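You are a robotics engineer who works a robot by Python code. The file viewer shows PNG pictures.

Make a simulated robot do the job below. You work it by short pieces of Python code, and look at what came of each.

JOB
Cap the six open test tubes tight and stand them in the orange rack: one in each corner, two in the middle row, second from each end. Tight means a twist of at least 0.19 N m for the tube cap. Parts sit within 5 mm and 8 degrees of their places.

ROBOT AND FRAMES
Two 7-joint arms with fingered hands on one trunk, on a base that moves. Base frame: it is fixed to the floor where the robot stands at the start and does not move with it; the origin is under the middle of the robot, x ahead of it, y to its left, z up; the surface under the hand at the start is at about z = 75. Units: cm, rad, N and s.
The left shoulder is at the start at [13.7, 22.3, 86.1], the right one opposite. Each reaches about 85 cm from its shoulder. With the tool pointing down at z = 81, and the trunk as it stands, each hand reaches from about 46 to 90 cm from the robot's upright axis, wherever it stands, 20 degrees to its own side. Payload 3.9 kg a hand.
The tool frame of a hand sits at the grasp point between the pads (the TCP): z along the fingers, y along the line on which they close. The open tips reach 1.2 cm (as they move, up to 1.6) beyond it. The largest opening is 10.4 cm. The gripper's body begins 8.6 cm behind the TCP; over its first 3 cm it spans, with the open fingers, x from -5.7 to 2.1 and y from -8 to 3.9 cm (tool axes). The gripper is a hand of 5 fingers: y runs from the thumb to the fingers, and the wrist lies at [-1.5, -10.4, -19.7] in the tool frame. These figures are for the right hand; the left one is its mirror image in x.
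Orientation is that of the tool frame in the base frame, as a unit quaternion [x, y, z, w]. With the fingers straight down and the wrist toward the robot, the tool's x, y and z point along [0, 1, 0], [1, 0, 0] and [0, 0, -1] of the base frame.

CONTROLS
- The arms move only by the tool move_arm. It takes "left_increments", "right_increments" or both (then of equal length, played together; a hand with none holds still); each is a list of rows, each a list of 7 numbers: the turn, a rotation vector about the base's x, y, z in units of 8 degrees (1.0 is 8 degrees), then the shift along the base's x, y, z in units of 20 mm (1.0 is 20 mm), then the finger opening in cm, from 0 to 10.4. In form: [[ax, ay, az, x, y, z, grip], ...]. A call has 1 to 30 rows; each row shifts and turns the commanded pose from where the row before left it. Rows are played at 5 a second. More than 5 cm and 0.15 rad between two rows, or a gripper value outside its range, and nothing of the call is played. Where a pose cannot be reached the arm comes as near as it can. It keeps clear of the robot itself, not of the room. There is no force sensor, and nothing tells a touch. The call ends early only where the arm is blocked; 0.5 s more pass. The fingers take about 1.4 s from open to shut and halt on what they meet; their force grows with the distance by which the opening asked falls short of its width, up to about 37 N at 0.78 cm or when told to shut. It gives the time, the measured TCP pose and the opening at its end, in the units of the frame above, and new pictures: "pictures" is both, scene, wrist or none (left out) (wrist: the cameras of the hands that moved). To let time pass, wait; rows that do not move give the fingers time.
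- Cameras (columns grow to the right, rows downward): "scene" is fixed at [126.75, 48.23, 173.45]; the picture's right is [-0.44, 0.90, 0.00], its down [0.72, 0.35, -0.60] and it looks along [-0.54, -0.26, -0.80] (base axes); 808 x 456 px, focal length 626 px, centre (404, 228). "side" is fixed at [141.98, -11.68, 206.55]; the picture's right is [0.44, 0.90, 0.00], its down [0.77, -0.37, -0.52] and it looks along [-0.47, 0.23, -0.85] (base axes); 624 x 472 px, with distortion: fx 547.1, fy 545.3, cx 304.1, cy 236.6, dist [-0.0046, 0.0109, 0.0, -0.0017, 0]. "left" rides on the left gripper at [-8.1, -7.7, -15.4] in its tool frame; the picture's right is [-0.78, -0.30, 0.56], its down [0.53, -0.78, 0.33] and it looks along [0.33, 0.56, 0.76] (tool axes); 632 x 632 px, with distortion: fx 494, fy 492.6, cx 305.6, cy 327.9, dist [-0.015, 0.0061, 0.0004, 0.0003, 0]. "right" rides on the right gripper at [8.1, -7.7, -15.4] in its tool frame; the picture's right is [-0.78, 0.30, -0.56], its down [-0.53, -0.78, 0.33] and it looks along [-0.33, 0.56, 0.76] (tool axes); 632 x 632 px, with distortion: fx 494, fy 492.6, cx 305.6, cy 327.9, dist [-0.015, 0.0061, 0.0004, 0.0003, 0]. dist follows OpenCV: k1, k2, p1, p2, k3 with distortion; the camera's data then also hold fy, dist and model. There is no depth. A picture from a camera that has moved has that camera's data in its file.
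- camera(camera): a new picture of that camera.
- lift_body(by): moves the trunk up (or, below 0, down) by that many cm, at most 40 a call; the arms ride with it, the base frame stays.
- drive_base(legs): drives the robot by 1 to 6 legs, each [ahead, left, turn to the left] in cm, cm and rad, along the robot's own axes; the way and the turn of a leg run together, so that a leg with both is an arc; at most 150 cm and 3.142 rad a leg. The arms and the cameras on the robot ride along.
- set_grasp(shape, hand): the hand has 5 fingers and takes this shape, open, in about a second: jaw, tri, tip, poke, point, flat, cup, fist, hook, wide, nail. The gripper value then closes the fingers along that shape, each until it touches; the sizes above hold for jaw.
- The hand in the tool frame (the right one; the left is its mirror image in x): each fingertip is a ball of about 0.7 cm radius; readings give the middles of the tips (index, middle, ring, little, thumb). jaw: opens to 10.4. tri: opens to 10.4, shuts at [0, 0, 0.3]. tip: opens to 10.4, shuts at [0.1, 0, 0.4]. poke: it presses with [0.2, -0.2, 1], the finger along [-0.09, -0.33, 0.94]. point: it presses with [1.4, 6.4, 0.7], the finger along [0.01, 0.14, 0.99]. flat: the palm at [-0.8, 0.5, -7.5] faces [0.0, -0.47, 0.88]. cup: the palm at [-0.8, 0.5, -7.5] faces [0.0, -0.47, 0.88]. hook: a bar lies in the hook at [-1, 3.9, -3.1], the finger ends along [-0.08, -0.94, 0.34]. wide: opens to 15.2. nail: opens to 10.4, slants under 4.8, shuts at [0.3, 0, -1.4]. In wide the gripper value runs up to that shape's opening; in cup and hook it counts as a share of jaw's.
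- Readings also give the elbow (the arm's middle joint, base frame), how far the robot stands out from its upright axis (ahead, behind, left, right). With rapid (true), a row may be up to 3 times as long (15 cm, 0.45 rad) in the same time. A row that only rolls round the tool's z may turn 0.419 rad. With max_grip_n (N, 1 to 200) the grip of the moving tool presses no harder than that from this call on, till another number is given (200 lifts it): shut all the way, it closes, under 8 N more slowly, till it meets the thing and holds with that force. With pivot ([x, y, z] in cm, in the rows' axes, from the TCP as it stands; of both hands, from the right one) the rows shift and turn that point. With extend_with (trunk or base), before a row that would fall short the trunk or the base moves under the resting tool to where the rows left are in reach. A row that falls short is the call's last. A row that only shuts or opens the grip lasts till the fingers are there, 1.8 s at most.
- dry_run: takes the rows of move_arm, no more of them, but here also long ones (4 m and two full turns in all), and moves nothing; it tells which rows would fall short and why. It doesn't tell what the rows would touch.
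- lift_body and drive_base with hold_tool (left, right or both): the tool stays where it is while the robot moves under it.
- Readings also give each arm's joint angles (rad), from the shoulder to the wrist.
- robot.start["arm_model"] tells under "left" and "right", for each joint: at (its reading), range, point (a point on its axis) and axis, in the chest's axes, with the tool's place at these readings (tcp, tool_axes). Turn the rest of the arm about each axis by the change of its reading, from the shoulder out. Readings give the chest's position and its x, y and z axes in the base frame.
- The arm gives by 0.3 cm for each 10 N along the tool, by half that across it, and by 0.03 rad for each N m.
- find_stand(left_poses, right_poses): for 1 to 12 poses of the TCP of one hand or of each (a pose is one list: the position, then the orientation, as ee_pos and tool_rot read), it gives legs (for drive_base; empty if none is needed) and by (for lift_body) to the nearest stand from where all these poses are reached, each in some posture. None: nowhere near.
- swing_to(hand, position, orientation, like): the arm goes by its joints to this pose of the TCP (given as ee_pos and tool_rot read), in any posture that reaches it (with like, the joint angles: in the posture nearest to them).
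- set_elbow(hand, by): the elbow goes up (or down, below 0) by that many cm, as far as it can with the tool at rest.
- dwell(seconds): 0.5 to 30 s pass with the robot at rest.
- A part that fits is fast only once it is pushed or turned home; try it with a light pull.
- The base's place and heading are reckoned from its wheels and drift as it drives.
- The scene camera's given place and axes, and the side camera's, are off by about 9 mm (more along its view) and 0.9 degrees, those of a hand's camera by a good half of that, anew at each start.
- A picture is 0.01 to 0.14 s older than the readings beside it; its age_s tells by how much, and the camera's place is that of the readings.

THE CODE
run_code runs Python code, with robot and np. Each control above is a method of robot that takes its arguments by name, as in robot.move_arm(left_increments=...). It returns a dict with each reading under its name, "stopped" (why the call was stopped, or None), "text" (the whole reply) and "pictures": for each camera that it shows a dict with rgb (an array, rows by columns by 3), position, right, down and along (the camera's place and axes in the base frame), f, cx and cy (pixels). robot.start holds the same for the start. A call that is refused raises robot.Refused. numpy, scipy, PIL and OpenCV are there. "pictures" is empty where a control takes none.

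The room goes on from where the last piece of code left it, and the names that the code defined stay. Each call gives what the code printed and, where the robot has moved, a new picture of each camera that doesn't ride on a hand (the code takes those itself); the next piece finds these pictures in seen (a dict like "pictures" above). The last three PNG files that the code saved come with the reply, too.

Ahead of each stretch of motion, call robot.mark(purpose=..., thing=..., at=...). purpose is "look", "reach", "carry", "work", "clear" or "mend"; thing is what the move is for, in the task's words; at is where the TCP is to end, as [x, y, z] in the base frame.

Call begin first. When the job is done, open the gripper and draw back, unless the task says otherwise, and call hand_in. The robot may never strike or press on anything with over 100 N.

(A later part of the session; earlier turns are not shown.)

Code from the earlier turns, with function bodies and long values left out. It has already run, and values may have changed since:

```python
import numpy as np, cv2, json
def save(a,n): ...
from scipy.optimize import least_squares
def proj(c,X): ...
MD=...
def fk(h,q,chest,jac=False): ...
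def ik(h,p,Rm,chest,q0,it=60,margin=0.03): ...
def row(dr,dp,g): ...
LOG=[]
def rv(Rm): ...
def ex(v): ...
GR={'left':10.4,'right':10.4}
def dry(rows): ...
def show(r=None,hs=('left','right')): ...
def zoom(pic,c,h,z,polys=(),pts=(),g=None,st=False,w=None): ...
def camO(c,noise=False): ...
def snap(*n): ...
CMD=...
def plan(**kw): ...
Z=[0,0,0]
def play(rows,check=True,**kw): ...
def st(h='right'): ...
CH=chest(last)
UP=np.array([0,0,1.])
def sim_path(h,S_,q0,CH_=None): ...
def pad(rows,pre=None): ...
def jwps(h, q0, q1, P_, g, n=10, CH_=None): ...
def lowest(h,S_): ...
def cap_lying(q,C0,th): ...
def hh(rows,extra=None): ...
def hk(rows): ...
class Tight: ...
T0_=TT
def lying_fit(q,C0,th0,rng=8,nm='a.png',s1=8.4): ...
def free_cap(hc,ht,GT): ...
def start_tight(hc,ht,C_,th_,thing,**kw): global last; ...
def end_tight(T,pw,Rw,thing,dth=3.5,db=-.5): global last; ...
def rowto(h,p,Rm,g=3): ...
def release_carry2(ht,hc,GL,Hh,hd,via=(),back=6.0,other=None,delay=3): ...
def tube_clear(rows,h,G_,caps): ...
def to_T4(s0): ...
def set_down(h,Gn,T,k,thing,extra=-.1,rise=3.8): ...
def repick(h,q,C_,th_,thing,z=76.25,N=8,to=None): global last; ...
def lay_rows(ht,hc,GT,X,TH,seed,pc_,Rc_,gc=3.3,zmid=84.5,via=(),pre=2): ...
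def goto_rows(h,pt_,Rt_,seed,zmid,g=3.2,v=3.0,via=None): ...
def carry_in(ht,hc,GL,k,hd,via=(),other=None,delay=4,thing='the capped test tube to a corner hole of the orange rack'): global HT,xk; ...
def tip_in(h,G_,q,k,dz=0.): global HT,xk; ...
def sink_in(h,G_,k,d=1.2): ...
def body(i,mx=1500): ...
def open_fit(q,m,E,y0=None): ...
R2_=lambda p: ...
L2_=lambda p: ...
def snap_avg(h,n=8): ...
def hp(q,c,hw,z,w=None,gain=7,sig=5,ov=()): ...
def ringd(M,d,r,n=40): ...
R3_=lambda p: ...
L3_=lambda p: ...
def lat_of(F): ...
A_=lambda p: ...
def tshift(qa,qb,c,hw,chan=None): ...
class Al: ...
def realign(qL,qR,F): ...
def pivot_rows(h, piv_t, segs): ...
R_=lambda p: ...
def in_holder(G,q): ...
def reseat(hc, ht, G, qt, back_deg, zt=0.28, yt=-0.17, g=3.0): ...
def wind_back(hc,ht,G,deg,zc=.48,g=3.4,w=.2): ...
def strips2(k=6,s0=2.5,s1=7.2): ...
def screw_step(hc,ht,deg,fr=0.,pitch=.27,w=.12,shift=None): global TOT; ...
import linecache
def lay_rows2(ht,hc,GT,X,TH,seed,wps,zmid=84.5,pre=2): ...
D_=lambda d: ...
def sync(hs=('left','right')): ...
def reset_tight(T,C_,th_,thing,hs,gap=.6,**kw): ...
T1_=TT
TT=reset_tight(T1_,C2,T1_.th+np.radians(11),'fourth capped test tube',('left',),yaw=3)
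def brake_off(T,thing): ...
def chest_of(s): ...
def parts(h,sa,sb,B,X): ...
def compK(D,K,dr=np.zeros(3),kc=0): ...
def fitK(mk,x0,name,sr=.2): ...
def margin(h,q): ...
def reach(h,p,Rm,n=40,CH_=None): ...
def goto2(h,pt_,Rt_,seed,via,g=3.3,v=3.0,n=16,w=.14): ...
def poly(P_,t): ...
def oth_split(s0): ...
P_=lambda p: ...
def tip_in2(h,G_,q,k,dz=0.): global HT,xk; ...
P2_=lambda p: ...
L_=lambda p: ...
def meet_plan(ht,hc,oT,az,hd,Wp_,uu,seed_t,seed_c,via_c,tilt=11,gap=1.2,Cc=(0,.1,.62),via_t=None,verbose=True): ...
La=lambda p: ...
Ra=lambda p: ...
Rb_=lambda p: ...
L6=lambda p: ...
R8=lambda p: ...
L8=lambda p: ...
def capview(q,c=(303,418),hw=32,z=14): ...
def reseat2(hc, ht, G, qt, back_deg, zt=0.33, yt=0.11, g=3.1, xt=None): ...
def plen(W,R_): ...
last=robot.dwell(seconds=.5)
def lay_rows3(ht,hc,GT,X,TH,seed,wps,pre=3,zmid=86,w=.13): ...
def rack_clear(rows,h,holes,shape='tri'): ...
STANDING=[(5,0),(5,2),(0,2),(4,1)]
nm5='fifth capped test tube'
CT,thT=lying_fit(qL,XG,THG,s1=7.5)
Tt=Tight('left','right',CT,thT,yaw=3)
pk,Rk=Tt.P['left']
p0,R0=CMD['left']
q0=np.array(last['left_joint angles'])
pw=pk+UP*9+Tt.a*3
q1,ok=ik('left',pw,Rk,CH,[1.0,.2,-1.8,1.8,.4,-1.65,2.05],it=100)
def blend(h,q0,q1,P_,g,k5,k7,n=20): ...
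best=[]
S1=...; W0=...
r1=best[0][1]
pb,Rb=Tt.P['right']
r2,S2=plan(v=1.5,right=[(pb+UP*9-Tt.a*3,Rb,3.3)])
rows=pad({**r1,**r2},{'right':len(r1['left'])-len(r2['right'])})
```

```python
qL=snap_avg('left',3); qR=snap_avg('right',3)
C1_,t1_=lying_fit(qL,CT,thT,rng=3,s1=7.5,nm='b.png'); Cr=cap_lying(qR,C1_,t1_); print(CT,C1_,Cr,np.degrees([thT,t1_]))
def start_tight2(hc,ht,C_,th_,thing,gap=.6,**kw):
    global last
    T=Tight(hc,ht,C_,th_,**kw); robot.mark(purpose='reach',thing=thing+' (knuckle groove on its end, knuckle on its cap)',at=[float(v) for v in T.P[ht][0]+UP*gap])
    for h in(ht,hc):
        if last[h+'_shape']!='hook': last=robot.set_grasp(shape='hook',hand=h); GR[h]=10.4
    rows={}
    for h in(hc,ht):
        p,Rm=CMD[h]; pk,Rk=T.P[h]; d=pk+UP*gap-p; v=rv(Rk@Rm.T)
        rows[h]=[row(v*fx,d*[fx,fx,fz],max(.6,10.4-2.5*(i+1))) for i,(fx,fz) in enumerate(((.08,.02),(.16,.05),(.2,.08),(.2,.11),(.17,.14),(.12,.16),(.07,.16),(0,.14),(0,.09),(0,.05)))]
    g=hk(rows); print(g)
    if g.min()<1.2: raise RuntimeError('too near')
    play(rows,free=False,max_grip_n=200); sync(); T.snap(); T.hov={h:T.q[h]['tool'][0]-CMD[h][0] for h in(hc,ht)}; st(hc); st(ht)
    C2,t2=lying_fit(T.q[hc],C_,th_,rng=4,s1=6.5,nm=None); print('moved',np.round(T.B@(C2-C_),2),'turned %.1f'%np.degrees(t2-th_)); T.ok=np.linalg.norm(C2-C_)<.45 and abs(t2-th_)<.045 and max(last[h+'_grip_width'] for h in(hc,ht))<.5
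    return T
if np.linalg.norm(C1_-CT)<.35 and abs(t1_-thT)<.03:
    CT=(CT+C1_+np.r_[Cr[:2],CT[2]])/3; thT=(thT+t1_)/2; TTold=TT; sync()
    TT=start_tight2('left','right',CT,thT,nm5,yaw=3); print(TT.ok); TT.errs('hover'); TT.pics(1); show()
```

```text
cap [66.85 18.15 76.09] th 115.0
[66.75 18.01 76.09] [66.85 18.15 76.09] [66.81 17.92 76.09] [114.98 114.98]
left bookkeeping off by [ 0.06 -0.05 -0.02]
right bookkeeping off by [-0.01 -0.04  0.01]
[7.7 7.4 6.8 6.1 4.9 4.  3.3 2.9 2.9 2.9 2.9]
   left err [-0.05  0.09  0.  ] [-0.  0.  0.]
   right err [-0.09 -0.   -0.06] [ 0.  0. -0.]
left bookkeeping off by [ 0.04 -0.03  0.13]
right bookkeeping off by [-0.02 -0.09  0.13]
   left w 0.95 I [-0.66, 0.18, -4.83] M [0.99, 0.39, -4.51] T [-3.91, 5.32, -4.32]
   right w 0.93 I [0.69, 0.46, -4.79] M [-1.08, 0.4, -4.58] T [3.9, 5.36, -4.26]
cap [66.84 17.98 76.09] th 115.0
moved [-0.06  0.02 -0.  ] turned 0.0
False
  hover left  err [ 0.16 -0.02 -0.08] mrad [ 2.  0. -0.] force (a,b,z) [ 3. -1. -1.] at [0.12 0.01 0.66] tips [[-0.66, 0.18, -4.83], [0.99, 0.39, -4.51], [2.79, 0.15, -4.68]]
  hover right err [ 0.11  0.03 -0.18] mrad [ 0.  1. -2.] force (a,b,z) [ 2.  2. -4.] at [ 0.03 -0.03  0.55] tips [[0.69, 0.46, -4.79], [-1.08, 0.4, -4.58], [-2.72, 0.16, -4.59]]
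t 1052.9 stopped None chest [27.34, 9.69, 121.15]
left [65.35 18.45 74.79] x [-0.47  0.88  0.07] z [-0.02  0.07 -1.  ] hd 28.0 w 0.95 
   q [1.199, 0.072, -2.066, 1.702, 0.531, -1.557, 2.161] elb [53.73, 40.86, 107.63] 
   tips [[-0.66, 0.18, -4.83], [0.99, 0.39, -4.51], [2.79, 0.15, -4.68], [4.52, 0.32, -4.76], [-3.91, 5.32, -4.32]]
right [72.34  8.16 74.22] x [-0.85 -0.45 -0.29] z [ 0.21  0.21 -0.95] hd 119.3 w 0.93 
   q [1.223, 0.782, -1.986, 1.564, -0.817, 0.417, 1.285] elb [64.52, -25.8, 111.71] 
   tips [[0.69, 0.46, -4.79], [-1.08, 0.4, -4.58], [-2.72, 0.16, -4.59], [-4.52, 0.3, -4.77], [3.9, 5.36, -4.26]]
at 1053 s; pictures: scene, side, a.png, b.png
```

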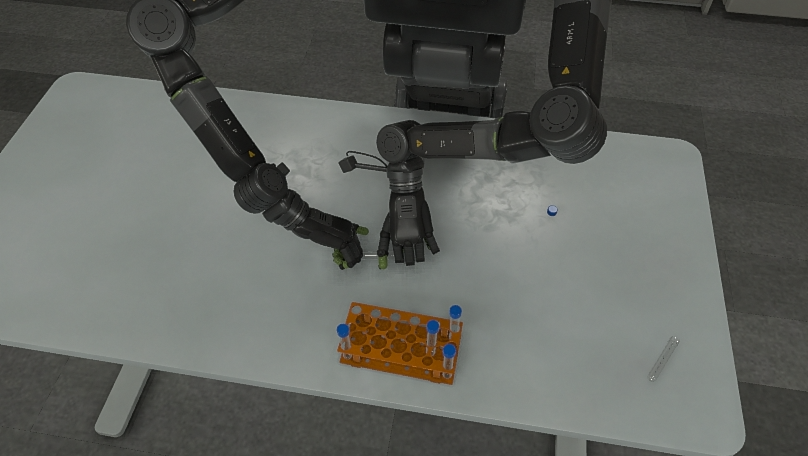

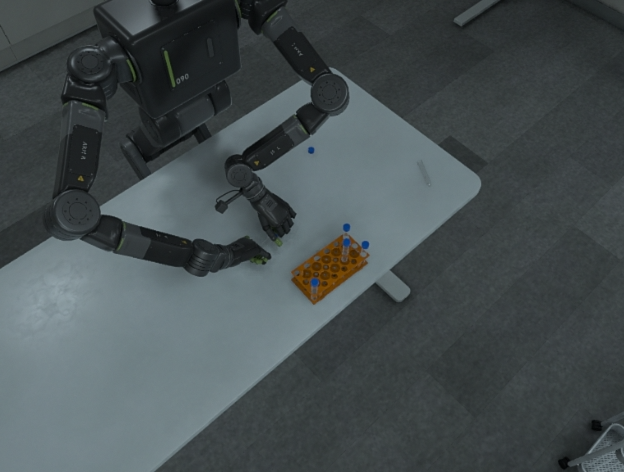

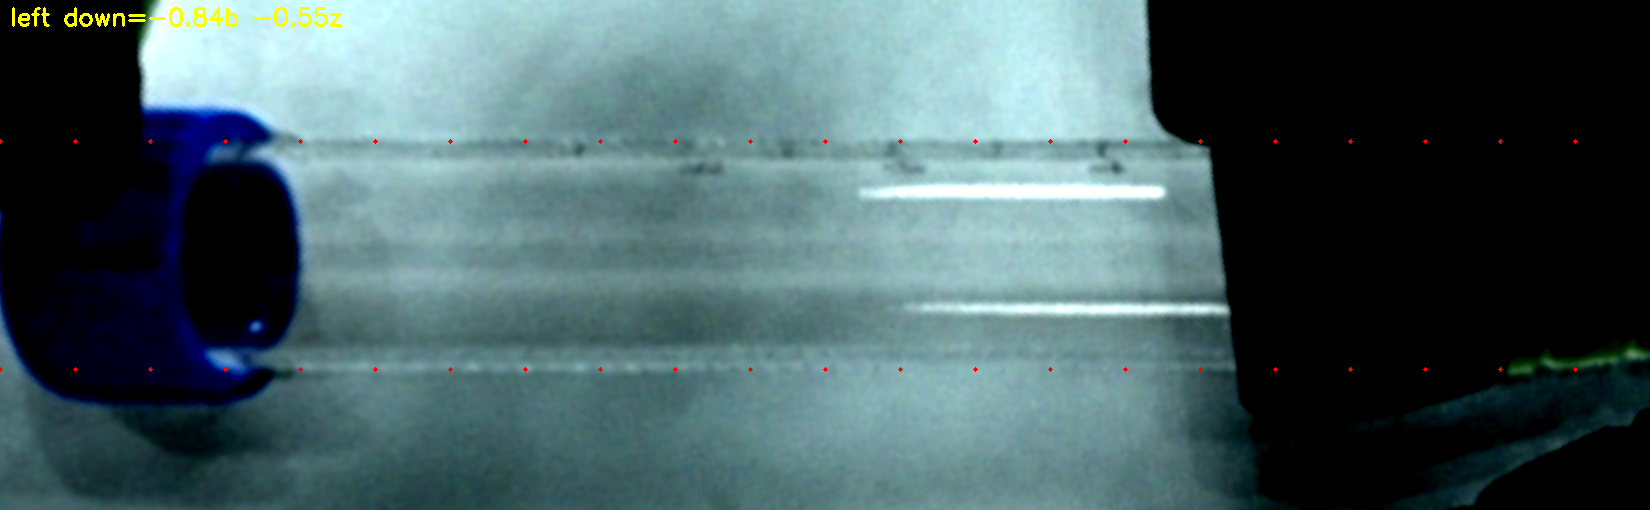

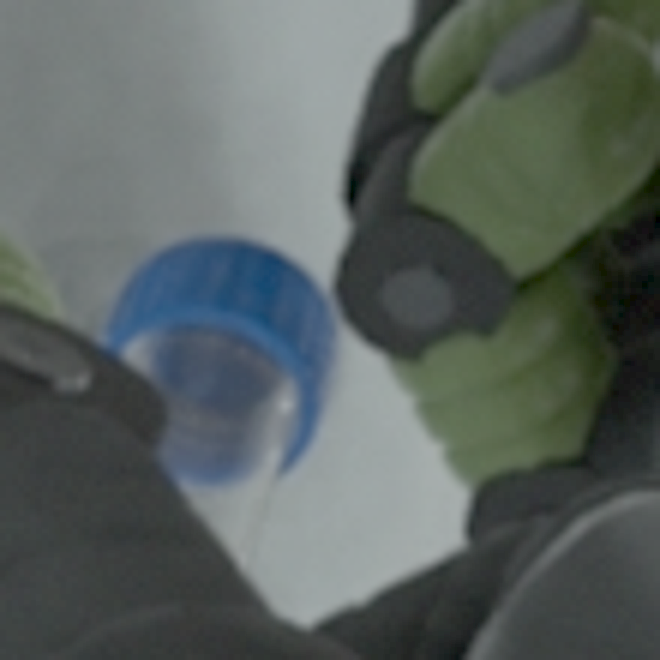

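```python
for nm_,T_ in(('T4',T0_),('T0a',T1_),('T0b',TTold),('now',TT)):
    for k in range(min(2,len(T_.S))):
        for h in('left','right'):
            s_=T_.S[k][h]['state']; print(nm_,k,h,s_[h+'_grip_width'],s_[h+'_fingertips'][:3],np.round(s_[h+'_joint angles'],2))
save(np.hstack([zoom(T_.S[0]['right'],proj(camO(T_.S[0]['right']),T_.X['left'])[0],55,5,g=.55) for T_ in(T0_,T1_,TT)]),'b.png')
for h in('left','right'): print(h,'D now\n',np.round(TT.B@TT.D(h)*100,2))
```

```text
T4 0 left 0.22 [[-0.79, 0.2, -5.48], [1.03, 0.14, -4.85], [2.77, -0.24, -5.42]] [ 0.94  0.08 -1.82  1.61  0.34 -1.75  2.12]
T4 0 right 0.29 [[0.72, 0.19, -5.24], [-0.87, 0.22, -4.95], [-2.74, -0.15, -5.29]] [ 1.36  0.59 -2.25  1.34 -0.25  0.6   0.74]
T4 1 left 0.26 [[-0.85, 0.02, -5.27], [1.03, 0.14, -4.85], [2.77, -0.24, -5.42]] [ 0.93  0.05 -1.84  1.61  0.34 -1.79  2.16]
T4 1 right 0.29 [[0.79, 0.08, -5.27], [-1.0, 0.08, -4.88], [-2.74, -0.15, -5.29]] [ 1.34  0.52 -2.23  1.2  -0.35  0.79  0.95]
T0a 0 left 0.21 [[-0.64, 0.17, -5.24], [1.07, 0.15, -4.96], [2.69, -0.25, -5.35]] [ 1.06  0.12 -1.91  1.69  0.4  -1.61  2.01]
T0a 0 right 0.2 [[0.67, 0.24, -5.25], [-0.99, 0.21, -5.03], [-2.69, -0.13, -5.41]] [ 1.52  0.59 -2.51  1.55  0.32  0.34  0.4 ]
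T0a 1 left 0.2 [[-0.65, 0.11, -5.51], [1.07, 0.15, -4.96], [2.69, -0.25, -5.35]] [ 1.03  0.12 -1.92  1.65  0.34 -1.58  2.03]
T0a 1 right 0.25 [[0.67, 0.24, -5.25], [-1.02, 0.23, -4.91], [-2.69, -0.13, -5.41]] [ 1.42  0.64 -2.4   1.48  0.16  0.39  0.49]
T0b 0 left 0.24 [[-0.7, 0.17, -5.19], [1.07, 0.15, -4.96], [2.69, -0.25, -5.35]] [ 1.    0.06 -1.85  1.64  0.43 -1.76  2.13]
T0b 0 right 0.22 [[0.62, 0.1, -5.22], [-1.06, 0.15, -5.03], [-2.69, -0.13, -5.41]] [ 1.37  0.66 -2.21  1.44 -0.41  0.54  0.87]
T0b 1 left 0.18 [[-0.78, 0.19, -5.49], [1.07, 0.15, -4.96], [2.69, -0.25, -5.35]] [ 0.97  0.06 -1.86  1.61  0.37 -1.73  2.14]
T0b 1 right 0.23 [[0.75, 0.14, -5.21], [-0.88, 0.16, -4.96], [-2.69, -0.13, -5.41]] [ 1.29  0.66 -2.14  1.36 -0.38  0.6   0.81]
now 0 left 0.95 [[-0.66, 0.18, -4.83], [0.99, 0.39, -4.51], [2.79, 0.15, -4.68]] [ 1.2   0.07 -2.07  1.7   0.53 -1.56  2.16]
now 0 right 0.93 [[0.69, 0.46, -4.79], [-1.08, 0.4, -4.58], [-2.72, 0.16, -4.59]] [ 1.22  0.78 -1.99  1.56 -0.82  0.42  1.28]
left D now
 [[-5.36 -1.29  1.08]
 [-1.29 -4.3  -0.59]
 [ 1.08 -0.59 -4.21]]
right D now
 [[-5.31  0.09 -0.21]
 [ 0.09 -4.23 -0.76]
 [-0.21 -0.76 -4.38]]
at 1053 s; pictures: b.png
```

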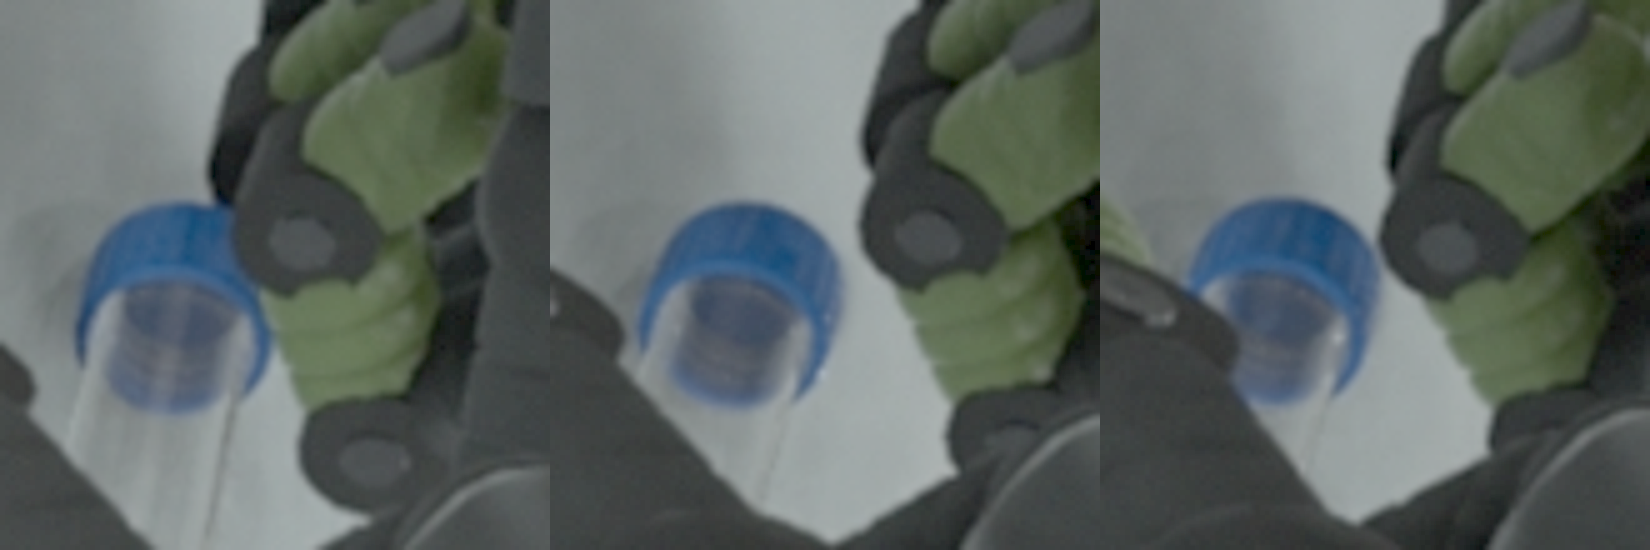

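```python
prev=None
for r in LOG:
    if r.get('left_shape')=='hook' or r.get('right_shape')=='hook':
        k=(r['left_grip_width'],r['right_grip_width'])
        if prev is None or abs(k[0]-prev[0])>.25 or abs(k[1]-prev[1])>.25: print(r['time'],k,r['left_shape'],r['right_shape'],r['right_fingertips'][4],r['right_fingertips'][0])
        prev=k
q=snap('left'); print(q['state']['text'][:1500] if 'text' in q['state'] else q['state'])
print(last['text'][:800])
```

```text
99.0 (1.07, 4.0) tri hook [4.91, 4.76, -4.15] [0.81, 3.35, -1.68]
100.5 (1.07, 2.27) tri hook [4.3, 5.14, -4.29] [0.62, 1.34, -3.08]
102.4 (1.08, 0.79) tri hook [5.04, 4.89, -4.11] [0.73, 0.7, -4.07]
104.5 (1.07, 0.2) tri hook [5.04, 4.89, -4.11] [0.75, 0.2, -4.72]
126.9 (0.69, 0.0) tri hook [3.88, 5.29, -4.26] [0.77, -0.27, -6.38]
130.5 (2.62, 0.0) tri hook [3.88, 5.29, -4.26] [0.84, -0.16, -6.51]
132.2 (1.18, 0.0) tri hook [3.88, 5.29, -4.26] [0.84, -0.16, -6.51]
138.0 (1.02, 1.71) tri hook [5.31, 4.73, -4.08] [0.73, 0.92, -3.54]
139.1 (1.0, 3.99) tri hook [4.87, 4.94, -4.14] [0.82, 3.28, -1.56]
158.6 (1.03, 0.57) tri hook [4.97, 4.89, -4.17] [0.78, 0.48, -4.31]
163.0 (0.99, 0.0) tri hook [5.09, 4.86, -4.31] [0.78, -0.17, -6.52]
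168.3 (0.94, 3.97) tri hook [4.84, 4.99, -4.2] [0.82, 3.32, -1.58]
194.3 (1.5, 1.46) hook hook [3.88, 5.32, -4.4] [0.69, 0.62, -4.11]
196.2 (0.26, 0.25) hook hook [4.93, 4.79, -4.13] [0.83, 0.26, -5.2]
212.0 (0.22, 4.56) hook tri [0.07, -2.98, 0.37] [0.93, 2.6, 0.3]
214.3 (0.22, 0.0) hook tri [0.01, -0.72, 0.32] [0.87, 0.38, 0.41]
217.1 (0.21, 0.52) hook tri [-0.02, -1.16, 0.31] [0.85, 1.01, 0.37]
221.0 (0.23, 3.55) hook tri [-0.07, -2.52, 0.33] [0.8, 2.31, 0.41]
227.4 (0.22, 0.24) hook hook [5.0, 4.87, -4.12] [0.76, 0.06, -5.17]
237.6 (0.23, 3.04) hook tri [0.07, -2.45, 0.38] [0.87, 2.34, 0.46]
239.0 (0.23, 1.12) hook tri [0.01, -1.38, 0.22] [0.91, 1.26, 0.46]
244.7 (0.23, 3.52) hook tri [0.01, -2.49, 0.27] [0.85, 2.4, 0.41]
252.6 (0.23, 0.24) hook hook [4.91, 4.87, -4.11] [0.7, 0.3, -5.15]
519.6 (3.44, 0.24) tri hook [4.9, 4.74, -4.17] [0.7, 0.07, -5.17]
520.8 (1.79, 0.24) tri hook [4.9, 4.74, -4.17] [0.7, 0.07, -5.17]
522.6 (1.46, 0.24) tri hook [4.9, 4.74, -4.17] [0.7, 0.07, -5.17]
528.2 (3.99, 0.24) tri hook [4.9, 4.74, -4.17] [0.7, 0.07, -5.17]
529.9 (3.16, 0.24) tri hook [4.9, 4.74, -4.17] [0.7, 0.07, -5.17]
537.1 (0.25, 0.24) hook hook [4.9, 4.74, -4.17] [0.7, 0.07, -5.17]
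554.2 (0.25, 3.11) hook tri [0.07, -2.21, 0.26] [0.79, 1.99, 0.29]
555.6 (0.25, 1.2) hook tri [0.02, -1.42, 0.17] [0.84, 1.14, 0.4]
559.0 (0.24, 0.23) hook tri [0.08, 0.44, -0.21] [0.88, 0.49, 0.36]
561.6 (0.24, 3.14) hook tri [0.02, -2.45, 0.3] [0.89, 2.27, 0.4]
567.7 (0.27, 0.26) hook hook [4.98, 4.77, -4.19] [0.69, 0.11, -5.24]
585.5 (3.16, 0.19) tri hook [4.98, 4.77, -4.19] [0.78, 0.14, -5.21]
587.7 (1.05, 0.19) tri hook [4.98, 4.77, -4.19] [0.78, 0.14, -5.21]
599.0 (3.41, 0.2) tri hook [4.98, 4.77, -4.19] [0.78, 0.14, -5.21]
600.2 (3.08, 0.2) tri hook [4.98, 4.77, -4.19] [0.78, 0.14, -5.21]
601.6 (1.43, 0.2) tri hook [4.98, 4.77, -4.19] [0.78, 0.14, -5.21]
631.7 (0.24, 0.23) hook hook [4.95, 4.86, -4.23] [0.68, 0.2, -5.16]
1052.9 (0.95, 0.93) hook hook [3.9, 5.36, -4.26] [0.69, 0.46, -4.79]
{'stopped': None, 'time': 1052.9, 'left_ee_pos': [65.35, 18.45, 74.79], 'left_tool_rot': [0.515, 0.857, 0.025, -0.026], 'left_grip_width': 0.95, 'left_shape': 'hook', 'left_fingertips': [[-0.66, 0.18, -4.83], [0.99, 0.39, -4.51], [2.79, 0.15, -4.68], [4.52, 0.32, -4.76], [-3.91, 5.32, -4.32]], 'left_joint angles': [1.199, 0.072, -2.066, 1.702, 0.531, -1.557, 2.161], 'left_elbow': [53.73, 40.86, 107.63], 'right_ee_pos': [72.34, 8.16, 74.22], 'right_tool_rot': [-0.244, 0.958, 0.078, 0.132], 'right_grip_width': 0.93, 'right_shape': 'hook', 'right_fingertips': [[0.69, 0.46, -4.79], [-1.08, 0.4, -4.58], [-2.72, 0.16, -4.59], [-4.52, 0.3, -4.77], [3.9, 5.36, -4.26]], 'right_joint angles': [1.223, 0.782, -1.986, 1.564, -0.817, 0.417, 1.285], 'right_elbow': [64.52, -25.8, 111.71], "left joints allow a turn about the tool's z of": [1.571, -1.396], "right joints allow a turn about the tool's z of": [2.443, -2.793], 'trunk travel left (down, up)': [-32.6, 6.6], 'robot x, y, heading': [29.54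, 10.19, 0.26], 'stands out': [45.3, 35.1, 29.3, 52.0], 'chest position': [27.34, 9.69, 121.15], 'chest axes': [[0.9651, 0.2614, -0.0182], [-0.2614, 0.9652, 0.0013], [0.0179, 0.0035, 0.9998]]}
time: 1052.9
left_ee_pos: [65.35, 18.45, 74.79]
left_tool_rot: [0.515, 0.857, 0.025, -0.026]
left_grip_width: 0.95
left_shape: hook
left_fingertips: [[-0.66, 0.18, -4.83], [0.99, 0.39, -4.51], [2.79, 0.15, -4.68], [4.52, 0.32, -4.76], [-3.91, 5.32, -4.32]]
left_joint angles: [1.199, 0.072, -2.066, 1.702, 0.531, -1.557, 2.161]
left_elbow: [53.73, 40.86, 107.63]
right_ee_pos: [72.34, 8.16, 74.22]
right_tool_rot: [-0.244, 0.958, 0.078, 0.132]
right_grip_width: 0.93
right_shape: hook
right_fingertips: [[0.69, 0.46, -4.79], [-1.08, 0.4, -4.58], [-2.72, 0.16, -4.59], [-4.52, 0.3, -4.77], [3.9, 5.36, -4.26]]
right_joint angles: [1.223, 0.782, -1.986, 1.564, -0.817, 0.417, 1.285]
right_elbow: [64.52, -25.8, 111.71]
left joints allow a turn about the tool's z of: [1.571, -1.396]
right joints allow
at 1053 s; pictures: none, as the robot has not moved
```

```python
play({h:[row(Z,Z,.6)] for h in('left','right')},free=False); st('left'); st('right')
TT.S=[]; TT.snap(); TT.hov={h:TT.q[h]['tool'][0]-CMD[h][0] for h in('left','right')}; TT.errs('hover'); print(last['time'])
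save(np.hstack([zoom(T_.S[0]['right'],proj(camO(T_.S[0]['right']),T_.X['left'])[0],55,5,g=.55) for T_ in(T1_,TTold,TT)]),'b.png')
```

```text
left err [-0.09  0.11 -0.12] [-0.  0.  0.]
   right err [-0.08  0.08 -0.19] [ 0.  0. -0.]
   left w 0.39 I [-0.69, 0.21, -5.41] M [1.01, 0.33, -5.24] T [-3.95, 5.17, -4.32]
   right w 0.42 I [0.73, 0.34, -5.62] M [-0.98, 0.3, -5.43] T [3.9, 5.36, -4.26]
  hover left  err [ 0.15 -0.02 -0.06] mrad [ 2.  0. -0.] force (a,b,z) [ 3. -1. -1.] at [0.11 0.   0.67] tips [[-0.69, 0.21, -5.41], [1.01, 0.33, -5.24], [2.64, 0.02, -5.29]]
  hover right err [ 0.11  0.02 -0.18] mrad [ 0.  1. -2.] force (a,b,z) [ 2.  1. -4.] at [ 0.03 -0.04  0.55] tips [[0.73, 0.34, -5.62], [-0.98, 0.3, -5.43], [-2.66, 0.01, -5.32]]
1053.7
at 1054 s; pictures: scene, side, b.png
```

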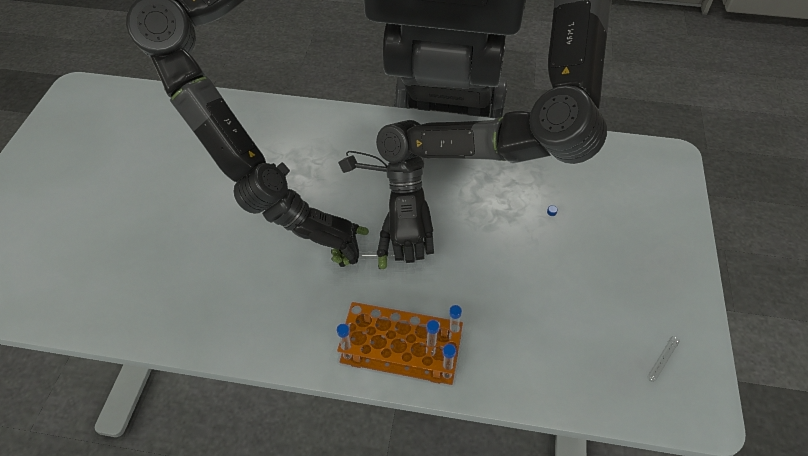

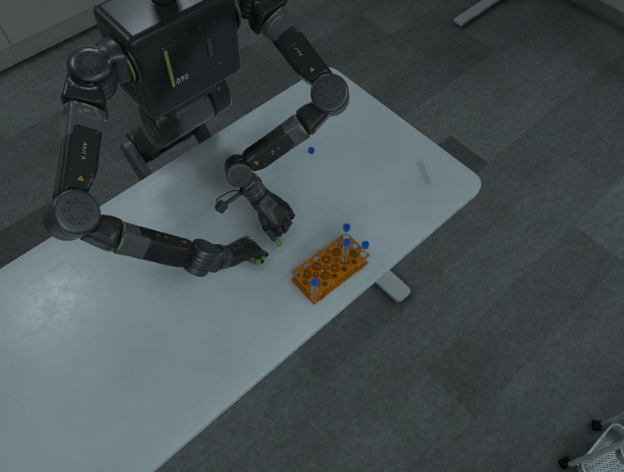

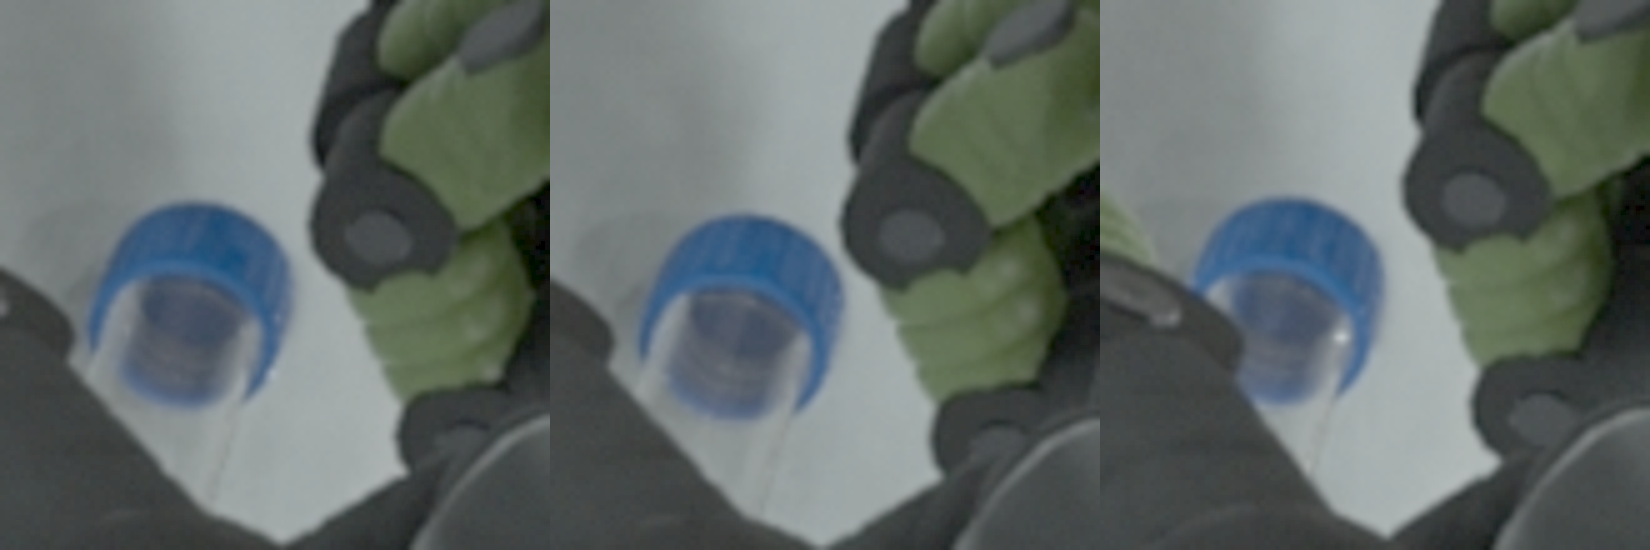

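```python
idx=[i for i,r in enumerate(LOG) if 189<r['time']<200]
for i in idx: r=LOG[i]; print(r['time'],r['left_grip_width'],r['right_grip_width'],r['left_ee_pos'],r['right_ee_pos'],r['right_fingertips'][1],r['right_fingertips'][4])
ks=sorted([k for k in linecache.cache if k.startswith('code') and k[4:].isdigit()],key=lambda k:int(k[4:]))
hits=[int(k[4:]) for k in ks if "shape='hook'" in ''.join(linecache.getlines(k))]; print(hits)
```

```text
189.1 3.36 3.36 [59.96, 28.69, 84.06] [70.72, 18.58, 79.83] [-0.94, 2.45, 0.36] [0.07, -2.55, 0.3]
194.3 1.5 1.46 [60.43, 24.59, 75.53] [69.49, 15.19, 75.61] [-0.96, 0.69, -3.68] [3.88, 5.32, -4.4]
196.2 0.26 0.25 [60.05, 25.48, 76.04] [69.24, 14.11, 75.93] [-0.98, 0.08, -4.98] [4.93, 4.79, -4.13]
197.2 0.25 0.24 [59.98, 25.46, 75.1] [69.24, 14.28, 74.88] [-0.98, 0.08, -4.98] [4.91, 4.79, -4.07]
198.8 0.25 0.25 [59.81, 23.51, 74.26] [69.98, 15.98, 74.06] [-0.98, 0.08, -4.98] [4.91, 4.79, -4.07]
199.9 0.23 0.22 [59.83, 23.42, 73.76] [70.1, 16.19, 73.67] [-0.98, 0.08, -4.98] [4.91, 4.79, -4.07]
[63, 104, 115, 147, 161, 239, 319, 353, 376, 414, 447, 658, 662]
at 1054 s; pictures: none, as the robot has not moved
```

```python
for i in (147,148,149,150,161,162,163,164): print('--',i); print(body(i,1500))
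```

```text
-- 147
p,Rm=CMD['right']; R0=tube_R('right',th)@ex(np.array([np.radians(-8),0,0]))
pu=np.r_[(C-aa*9.4-bb*.5)[:2],80.3]
robot.mark(purpose='mend',thing='test tube (change back to the knuckle to tighten it)',at=[float(v) for v in pu])
rows,S=plan(v=1.6,right=[(p+[0,0,2.2],Rm,3.4),(pu,R0,3.4)])
rows['right']=[row(Z,[0,0,.1],3.2),row(Z,[0,0,.1],3.4)]+[r[:6]+[3.4] for r in rows['right']]
play(rows,free=False)
last=robot.set_grasp(shape='hook',hand='right'); GR['right']=10.4
qhL,qhR=snap('left','right'); lg(qhL,'free')
KT2=(.75,2.3,-2.82); KC=(-2.9,1.85,-2.85)
Xp=C-aa*8.2+bb*.2; Xp[2]=75.85; al=np.radians(20); Xp=Xp+.8*(np.cos(al)*np.array([0,0,1.])-np.sin(al)*bb)
pw,Rw=press_pose('right',Xp,th,KT2,5,-25)
pl,Rl=CMD['left']; v=Rl[:,0]*np.radians(-18); Cax=np.r_[C[:2],76.02]-[0,0,1.5]
pl2,Rl2=Cax+ex(v)@(pl-Cax),ex(v)@Rl
print(pw,pl2)
rows,S=plan(v=.6,right=[(pw+[0,0,.6],Rw,.6)],left=[(pl2,Rl2,.6)]); print(len(rows['right']),dry(rows))
Image.fromarray(unwrap(qhR,C,th,s1=10)).resize((1650,480)).save('u.png')
-- 148
pw=pw-bb*.2
robot.mark(purpose='reach',thing='test tube (knuckle on it to tighten the cap)',at=[float(v) for v in pw+[0,0,.6]])
r1,S=plan(v=.36,right=[(pw+[0,0,3.2],Rw,.6)],left=[(pl,Rl,.6)]); print(len(r1['right']))
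e1=after(*CMD['right'],r1['right'])
r2,S=plan(v=.5,start={'right':e1,'left':CMD['left']},right=[(pw+[0,0,.6],Rw,.6)],left=[(pl2,Rl2,.6)]); print(len(r2['right']))
rows={h_:[r[:6]+[.6] for r in r1[h_]+r2[h_]] for h_ in('left','right')}
play(rows,free=False)
qiL,qiR=snap('left','right'); s=qiR['state']; print(s['time'],s['right_fingertips'],s['right_grip_width'],s['left_fingertips'])
Image.fromarray(np.concatenate([gam(qiL['rgb'],.7),gam(qiR['rgb'],.7)],1)).resize((1896,948),Image.LANCZOS).save('h.png')
Image.fromarray(unwrap(qiR,C,th,s1=10)).resize((1650,480)).save('u.png')
-- 149
<class Gauge:
>
G1=Gauge(qiL,[(452,330),(412,368),(377,416),(343,463),(305,512),(203,612)],[(250,12),(235,42),(262,45),(280,25),(305,8),(218,95),(192,127),(136,173),(112,200)],Xc)
z4R=pose3('right',qiR); z4L=pose3('left',qiL)
robot.mark(purpose='work',thing='tube cap (tighten by rolling the tube on the table)',at=[float(v) for v in CMD['right'][0]+bb*.6+[0,0,-2.6]])
play({'right':[row(Z,[0,0,z],.6) for z in(-.4,-.55,-.55,-.55,-.5)]},free=False)
qjL,qjR=snap('left','right'); G1(qjL,'pressed'); gauge('right',z4R,qjR,th)
fw=bb*np.cos(al)+np.array([0,0,np.sin(al)*.5])
play({'right':[row(Z,fw*.3,.6)]*2},free=False)
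qkL,qkR=snap('left','right'); G1(qkL,'rolled'); gauge('right',z4R,qkR,th); print(last['right_fingertips'][:2],last['left_fingertips'][2])
Image.fromarray(np.concatenate([unwrap(q,C,th,s1=10) for q in (qiR,qjR,qkR)],0)).resize((1650,1440)).save('u.png')
Image.fromarray(np.concatenate([gam(qkL['rgb'],.7),gam(qkR['rgb'],.7)],1)).resize((1896,948),Image.LANCZOS).save('h.png')
-- 150
G1=Gauge(qiL,[(452,330),(412,368),(377,416),(343,463),(305,512),(203,612)],[(250,12),(235,42),(262,45),(280,25),(305,8),(218,95),(245,100)],Xc)
G1(qjL); G1(qkL)
<def unw2>
for q in (qhL,qiL,qjL,qkL): 
    v=camO(q)['position']-(C-aa*3); print(np.degrees(np.arctan2(v@bb,v[2])))
ims=[unwrap(q,C,th,s0=-1.5,s1=9.5,w=1.3) for q in (qhL,qiL,qjL,qkL)]
Image.fromarray(np.concatenate(ims,0)).resize((1650,1560)).save('u.png')
for q in (qiR,qjR,qkR):
    p,Rm=q['tool']
    for b_ in(.3,.6): print(np.round(Rm.T@(np.r_[(C-aa*8.2+bb*b_)[:2],75.87]-p),2),end=' ')
    print()
for q in (P[179],P[197],qiL,qjL,qkL):
    p,Rm=q['tool']; print(np.round(Rm.T@(np.r_[(C+bb*(.3 if q['id']>200 else 0))[:2],76.02]-p),2))
Image.fromarray(cv2.resize(gam(qkR['rgb'],.5)[40:260,30:330],None,fx=6,fy=6,interpolation=cv2.INTER_CUBIC)).save('h.png')
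-- 161
p,Rm=CMD['right']; R0=tube_R('right',thn)@ex(np.array([np.radians(-8),0,0]))
pu=np.r_[(C2-an*9.4+bn*.0)[:2],80.3]
robot.mark(purpose='mend',thing='test tube (change back to the knuckle to tighten it)',at=[float(v) for v in pu])
play({'right':[row(Z,Z,3.4)]},free=False,max_grip_n=200)
pl,Rl=CMD['left']; v=Rl[:,0]*np.radians(4); Cax=np.r_[(C2-bn*.4)[:2],76.02]-[0,0,1.95]
pl3,Rl3=Cax+ex(v)@(pl-Cax)+bn*1.1+[0,0,.25],ex(v)@Rl
rows,S=plan(v=1.1,right=[(p+[0,0,2.4],Rm,3.4),(pu,R0,3.4)],left=[(pl,Rl,.6),(pl3,Rl3,.6)])
play(rows,free=False)
last=robot.set_grasp(shape='hook',hand='right'); GR['right']=10.4
qvL,qvR=snap('left','right')
Image.fromarray(np.concatenate([unwrap(q,C2,thn,s1=10) for q in (qvR,)],0)).resize((1650,480)).save('u.png')
Image.fromarray(np.concatenate([gam(qvL['rgb'],.7),gam(qvR['rgb'],.7)],1)).resize((1896,948),Image.LANCZOS).save('h.png')
v=camO(qvR)['position']-(C2-an*4); print(np.degrees(np.arctan2(v@bn,v[2])))
-- 162
al=np.radians(10); Xp=C2-an*8.1+bn*.2; Xp[2]=75.82; Xp=Xp+.76*(np.cos(al)*np.array([0,0,1.])-np.sin(al)*bn)
pw,Rw=press_pose('right',Xp,thn+.02,KT2,5,-15)
robot.mark(purpose='reach',thing='test tube (knuckle on it to tighten the cap)',at=[float(v) for v in pw+[0,0,.6]])
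r1,S=plan(v=.34,right=[(pw+[0,0,3.2],Rw,.6)]); e1=after(*CMD['right'],r1['right'])
r2,S=plan(v=.6,start={'right':e1,'left':CMD['left']},right=[(pw+[0,0,.6],Rw,.6)]); print(len(r1['right']),len(r2['right']))
play({'right':[r[:6]+[.6] for r in r1['right']+r2['right']]},free=False)
qwL,qwR=snap('left','right'); print(last['right_fingertips'][0],last['right_grip_width'])
G3=Gauge(qwL,[(478,362),(438,395),(408,442),(378,492),(347,540)],[(20,67),(45,88),(18,122),(97,32),(120,4+8),(90,57)],np.r_[C2[:2],77.05])
z6R=pose3('right',qwR); z6L=pose3('left',qwL)
ims=[unwrap(qwR,C2,thn,s1=10)]
if last['right_grip_width']<.4:
    robot.mark(purpose='work',thing='tube cap (tighten by rolling the tube on the table)',at=[float(v) for v in CMD['right'][0]+bn*1.4+[0,0,-3.2]])
    play({'right':[row(Z,[0,0,z],.6) for z in(-.45,-.6,-.6,-.6,-.55,-.45)]},free=False)
    qxL,qxR=snap('left','right'); G3(qxL,'pressed',Bn); gauge('right',z6R,qxR,thn); print(last['stopped'],last['chest position']); ims.append(unwrap(qxR,C2,thn,s1=10))
    if not last['stopped']:
        fw=bn*.99+np.array([0,0,.08])
        play({'right':[row(Z,fw*.3,.6)]*3},free=False)
        qyL,qyR=snap('left','right'); G3(qyL,'rolled',Bn); gauge('right',z6R,qyR,thn);
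-- 163
print(last['text'][:900]); print(CMD['right'][0],CMD['left'][0]); print(inspect.getsource(_play))
qzL,qzR=snap('left','right'); s=qzR['state']; print(s['time'],s['right_ee_pos'],s['left_ee_pos'],s['chest position'])
B=gr(qyL); print([(u,np.round(track(G3.A,B,u,hw=13 if k<5 else 10,sr=22)[0]-u,1).tolist(),round(float(track(G3.A,B,u,hw=13 if k<5 else 10,sr=22)[1]),2)) for k,u in enumerate(G3.pts)])
Image.fromarray(np.concatenate([gam(q['rgb'],.7) for q in(qwL,qxL,qyL)],1)).save('l.png')
Image.fromarray(np.concatenate([gam(q['rgb'],.7) for q in(qwR,qxR,qyR)],1)).save('h.png')
-- 164
CMD['left']=cur('left',qzL['state']); CMD['right']=cur('right',qzR['state'])
<def unw3>
C3=C2-an*.25+bn*.03; th4=thn+np.radians(4.5)
Image.fromarray(np.concatenate([unw3(qzR,C3,th4,gain=3),unw3(qzL,C3,th4,gain=3)],0)).save('u.png')
print(C3,TILT)
caps=[P[176],P[182],qiR,qjR,qkR,qlR,qwR,qxR,qzR]
Image.fromarray(np.concatenate([np.concatenate([cv2.resize(np.clip((q['rgb'][int(b[1])-30:int(b[1])+30,int(b[0])-30:int(b[0])+30,2].astype(float)-np.median(q['rgb'][int(b[1])-4:int(b[1])+4,int(b[0])-4:int(b[0])+4,2]))*8+128,0,255).astype(np.uint8),None,fx=6,fy=6,interpolation=cv2.INTER_CUBIC) for q in caps[k:k+5] for b in [min(blue(q),key=lambda b:abs(b[0]-160)+abs(b[1]-215))]],1) for k in(0,4)],0)).save('c.png')
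at 1054 s; pictures: none, as the robot has not moved
```

```python
for i in (239,240,241,242): print('--',i); print(body(i,1500))
```

```text
-- 239
pR,RR=CMD['right']
robot.mark(purpose='reach',thing='second tube and its cap: knuckles on them to tighten',at=[float(v) for v in KP['right'][0]])
play({'right':[row(Z,[0,0,-.17],0)]},free=False)
play({'right':[row(Z,Z,3.2)]},free=False)
pu=np.r_[(Ctab-aT*9.4)[:2],80.3]; R0=tube_R('right',TH)@ex(np.array([np.radians(-8),0,0]))
rows,S=plan(v=1.8,smooth=1,right=[(pR+[0,0,1.8],RR,3.2),(pu,R0,3.2)]); play(rows)
last=robot.set_grasp(shape='hook',hand='right'); GR['right']=10.4
last=robot.set_grasp(shape='hook',hand='left'); GR['left']=10.4
qL,qR=snap('left','right')
FR=lying_fit(qR,Ctab,TH)
save(np.hstack([FR['im'],cv2.resize(gam(qL['rgb'],.7),(700,700))]),'a.png')
save(unw3(qR,FR['C'],FR['th']),'b.png')

-- 240
<def cap_lying>
th=np.radians(170.1)
CR=cap_lying(qR,FR['C'],th); CL=cap_lying(qL,FR['C'],th); print(CR,CL)
for q in(qL,qR): print(q['name'],q['tool'][0]-CMD[q['name']][0])
save(np.vstack([unw3(qR,CR,th),unw3(qL,CL,th)]),'b.png')

-- 241
C4=(CR+CL)/2; th5=th; a5,b5,B5=frame(th5)
KP=knuckle_poses('left','right',C4,th5,yt=2.45,st_=8.1,pt_=-13.5); KP['left']=(KP['left'][0]+a5*.32,KP['left'][1])
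print(KP['left'][0],KP['right'][0])
<def knuckle_approach>
rows=knuckle_approach(KP); print(dry(rows))
play(rows,free=False,max_grip_n=200); show()
qAL,qAR=snap('left','right')
save(np.vstack([unw3(qAR,C4,th5,gain=3),unw3(qAL,C4,th5,gain=3)]),'b.png')
save(cv2.resize(np.hstack([gam(qAL['rgb'],.7),gam(qAR['rgb'],.7)]),(1896,948),interpolation=cv2.INTER_CUBIC),'a.png')

-- 242
robot.mark(purpose='work',thing='second cap: tighten it by rolling the tube on the table',at=[float(v) for v in KP['right'][0]+b5*2-UP*2.4])
<def press_rows>
eL=(qAL['tool'][0]-CMD['left'][0])*[1,1,0]; eR=(qAR['tool'][0]-CMD['right'][0])*[1,1,0]; print(eL,eR)
play({'left':press_rows('left',2.45,-eL*.6),'right':press_rows('right',2.35,-eR*.6)},free=False)
qBL,qBR=snap('left','right'); print(last['chest position'])
z7L=pose3('left',qBL); z7R=pose3('right',qBR)
for q in(qBL,qBR): h=q['name']; print(h,q['tool'][0]-CMD[h][0],rv(q['tool'][1]@CMD[h][1].T))
save(unw3(qBR,C4,th5,gain=3),'b.png')
save(cv2.resize(gam(qBL['rgb'],.7),(1264,1264),interpolation=cv2.INTER_CUBIC),'a.png')
at 1054 s; pictures: none, as the robot has not moved
```

```python
last=robot.dwell(seconds=.8); st('left'); st('right')
TT.S=[]; TT.snap(); TT.hov={h:TT.q[h]['tool'][0]-CMD[h][0] for h in('left','right')}; TT.errs('hover'); print(last['time'])
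save(np.hstack([zoom(T_.S[0]['right'],proj(camO(T_.S[0]['right']),T_.X['left'])[0],55,5,g=.55) for T_ in(T1_,TTold,TT)]),'b.png')
```

```text
left w 0.22 I [-0.7, 0.22, -5.17] M [0.97, 0.22, -4.94] T [-4.9, 4.95, -4.24]
   right w 0.21 I [0.69, 0.14, -5.23] M [-1.01, 0.07, -4.85] T [4.91, 4.7, -4.09]
  hover left  err [ 0.15 -0.02 -0.06] mrad [ 2.  0. -0.] force (a,b,z) [ 3. -1. -1.] at [0.11 0.   0.67] tips [[-0.7, 0.22, -5.17], [0.97, 0.22, -4.94], [2.69, -0.11, -5.44]]
  hover right err [ 0.1   0.02 -0.18] mrad [ 0.  1. -2.] force (a,b,z) [ 2.  1. -4.] at [ 0.03 -0.04  0.55] tips [[0.69, 0.14, -5.23], [-1.01, 0.07, -4.85], [-2.7, -0.19, -5.32]]
1054.5
at 1055 s; pictures: scene, side, b.png
```

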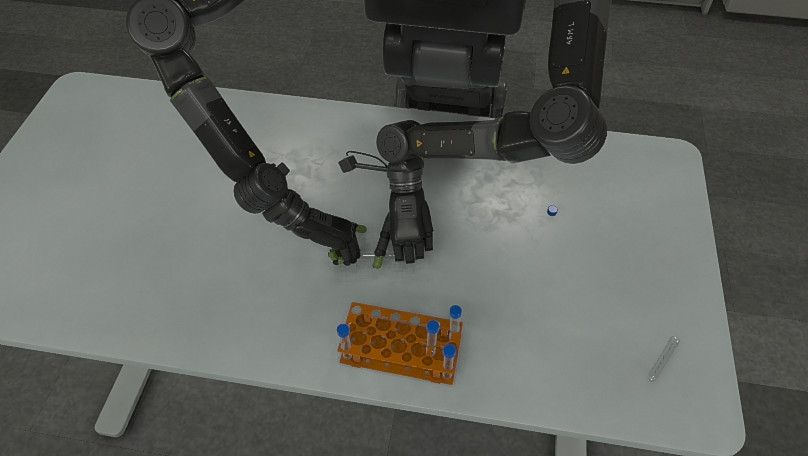

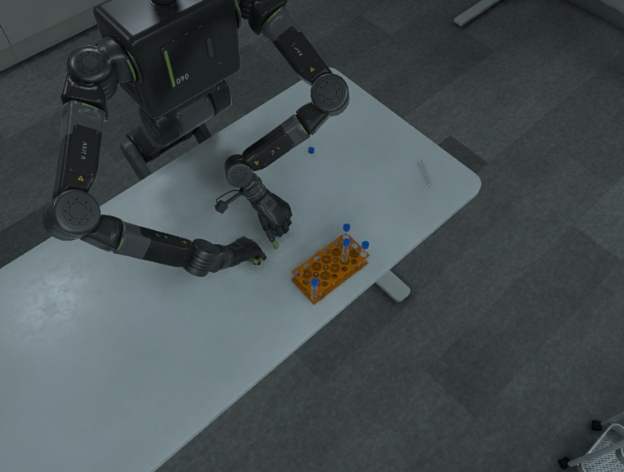

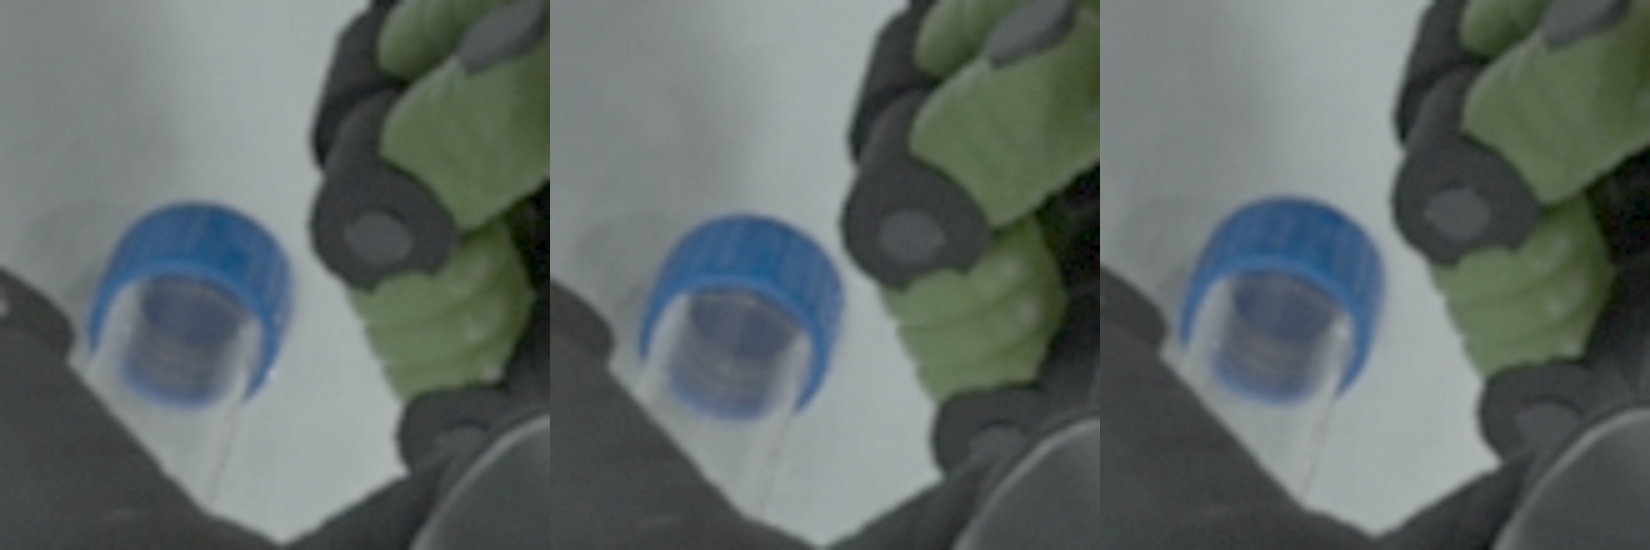

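```python
TT.P['left']=(TT.P['left'][0]-TT.a*.08,TT.P['left'][1])
TT.press(Nc=51.5,Nb=54.5,pre=1); print(last['stopped']); TT.pics(2)
for T_ in(T0_,TTold):
    for h in('left','right'):
        S_=T_.S[1]; print(h,'earlier err',np.round(T_.B@(S_[h]['tool'][0]-S_['cmd'][h][0]),2),'at',np.round(T_.B@(S_[h]['tool'][0]-T_.P[h][0]),2))
```

```text
2.8
   left err [ 0.53 -0.26  1.96] [-0.01 -0.04  0.  ]
   right err [0.13 0.75 2.25] [ 0.04  0.01 -0.  ]
  pressed left  err [-0.4   0.33  1.97] mrad [-31. -22.   2.] force (a,b,z) [ 5. -3. 49.] at [ 0.08  0.04 -0.19] tips [[-0.77, 0.18, -5.49], [0.97, 0.22, -4.94], [2.69, -0.11, -5.44]]
  pressed right err [0.56 0.4  2.19] mrad [-9. 42. -2.] force (a,b,z) [ 5. -0. 52.] at [ 0.09 -0.03 -0.19] tips [[0.71, 0.21, -5.2], [-0.87, 0.2, -5.03], [-2.7, -0.19, -5.32]]
None
left earlier err [-0.58  0.74  2.3 ] at [-0.09 -1.01 -0.01]
right earlier err [ 0.45 -0.46  2.04] at [ 0.2  -0.23 -0.26]
left earlier err [-0.64  0.36  1.99] at [ 0.04  0.17 -0.21]
right earlier err [0.49 0.27 2.07] at [ 0.11 -0.13 -0.31]
at 1056 s; pictures: scene, side, a.png, b.png
```

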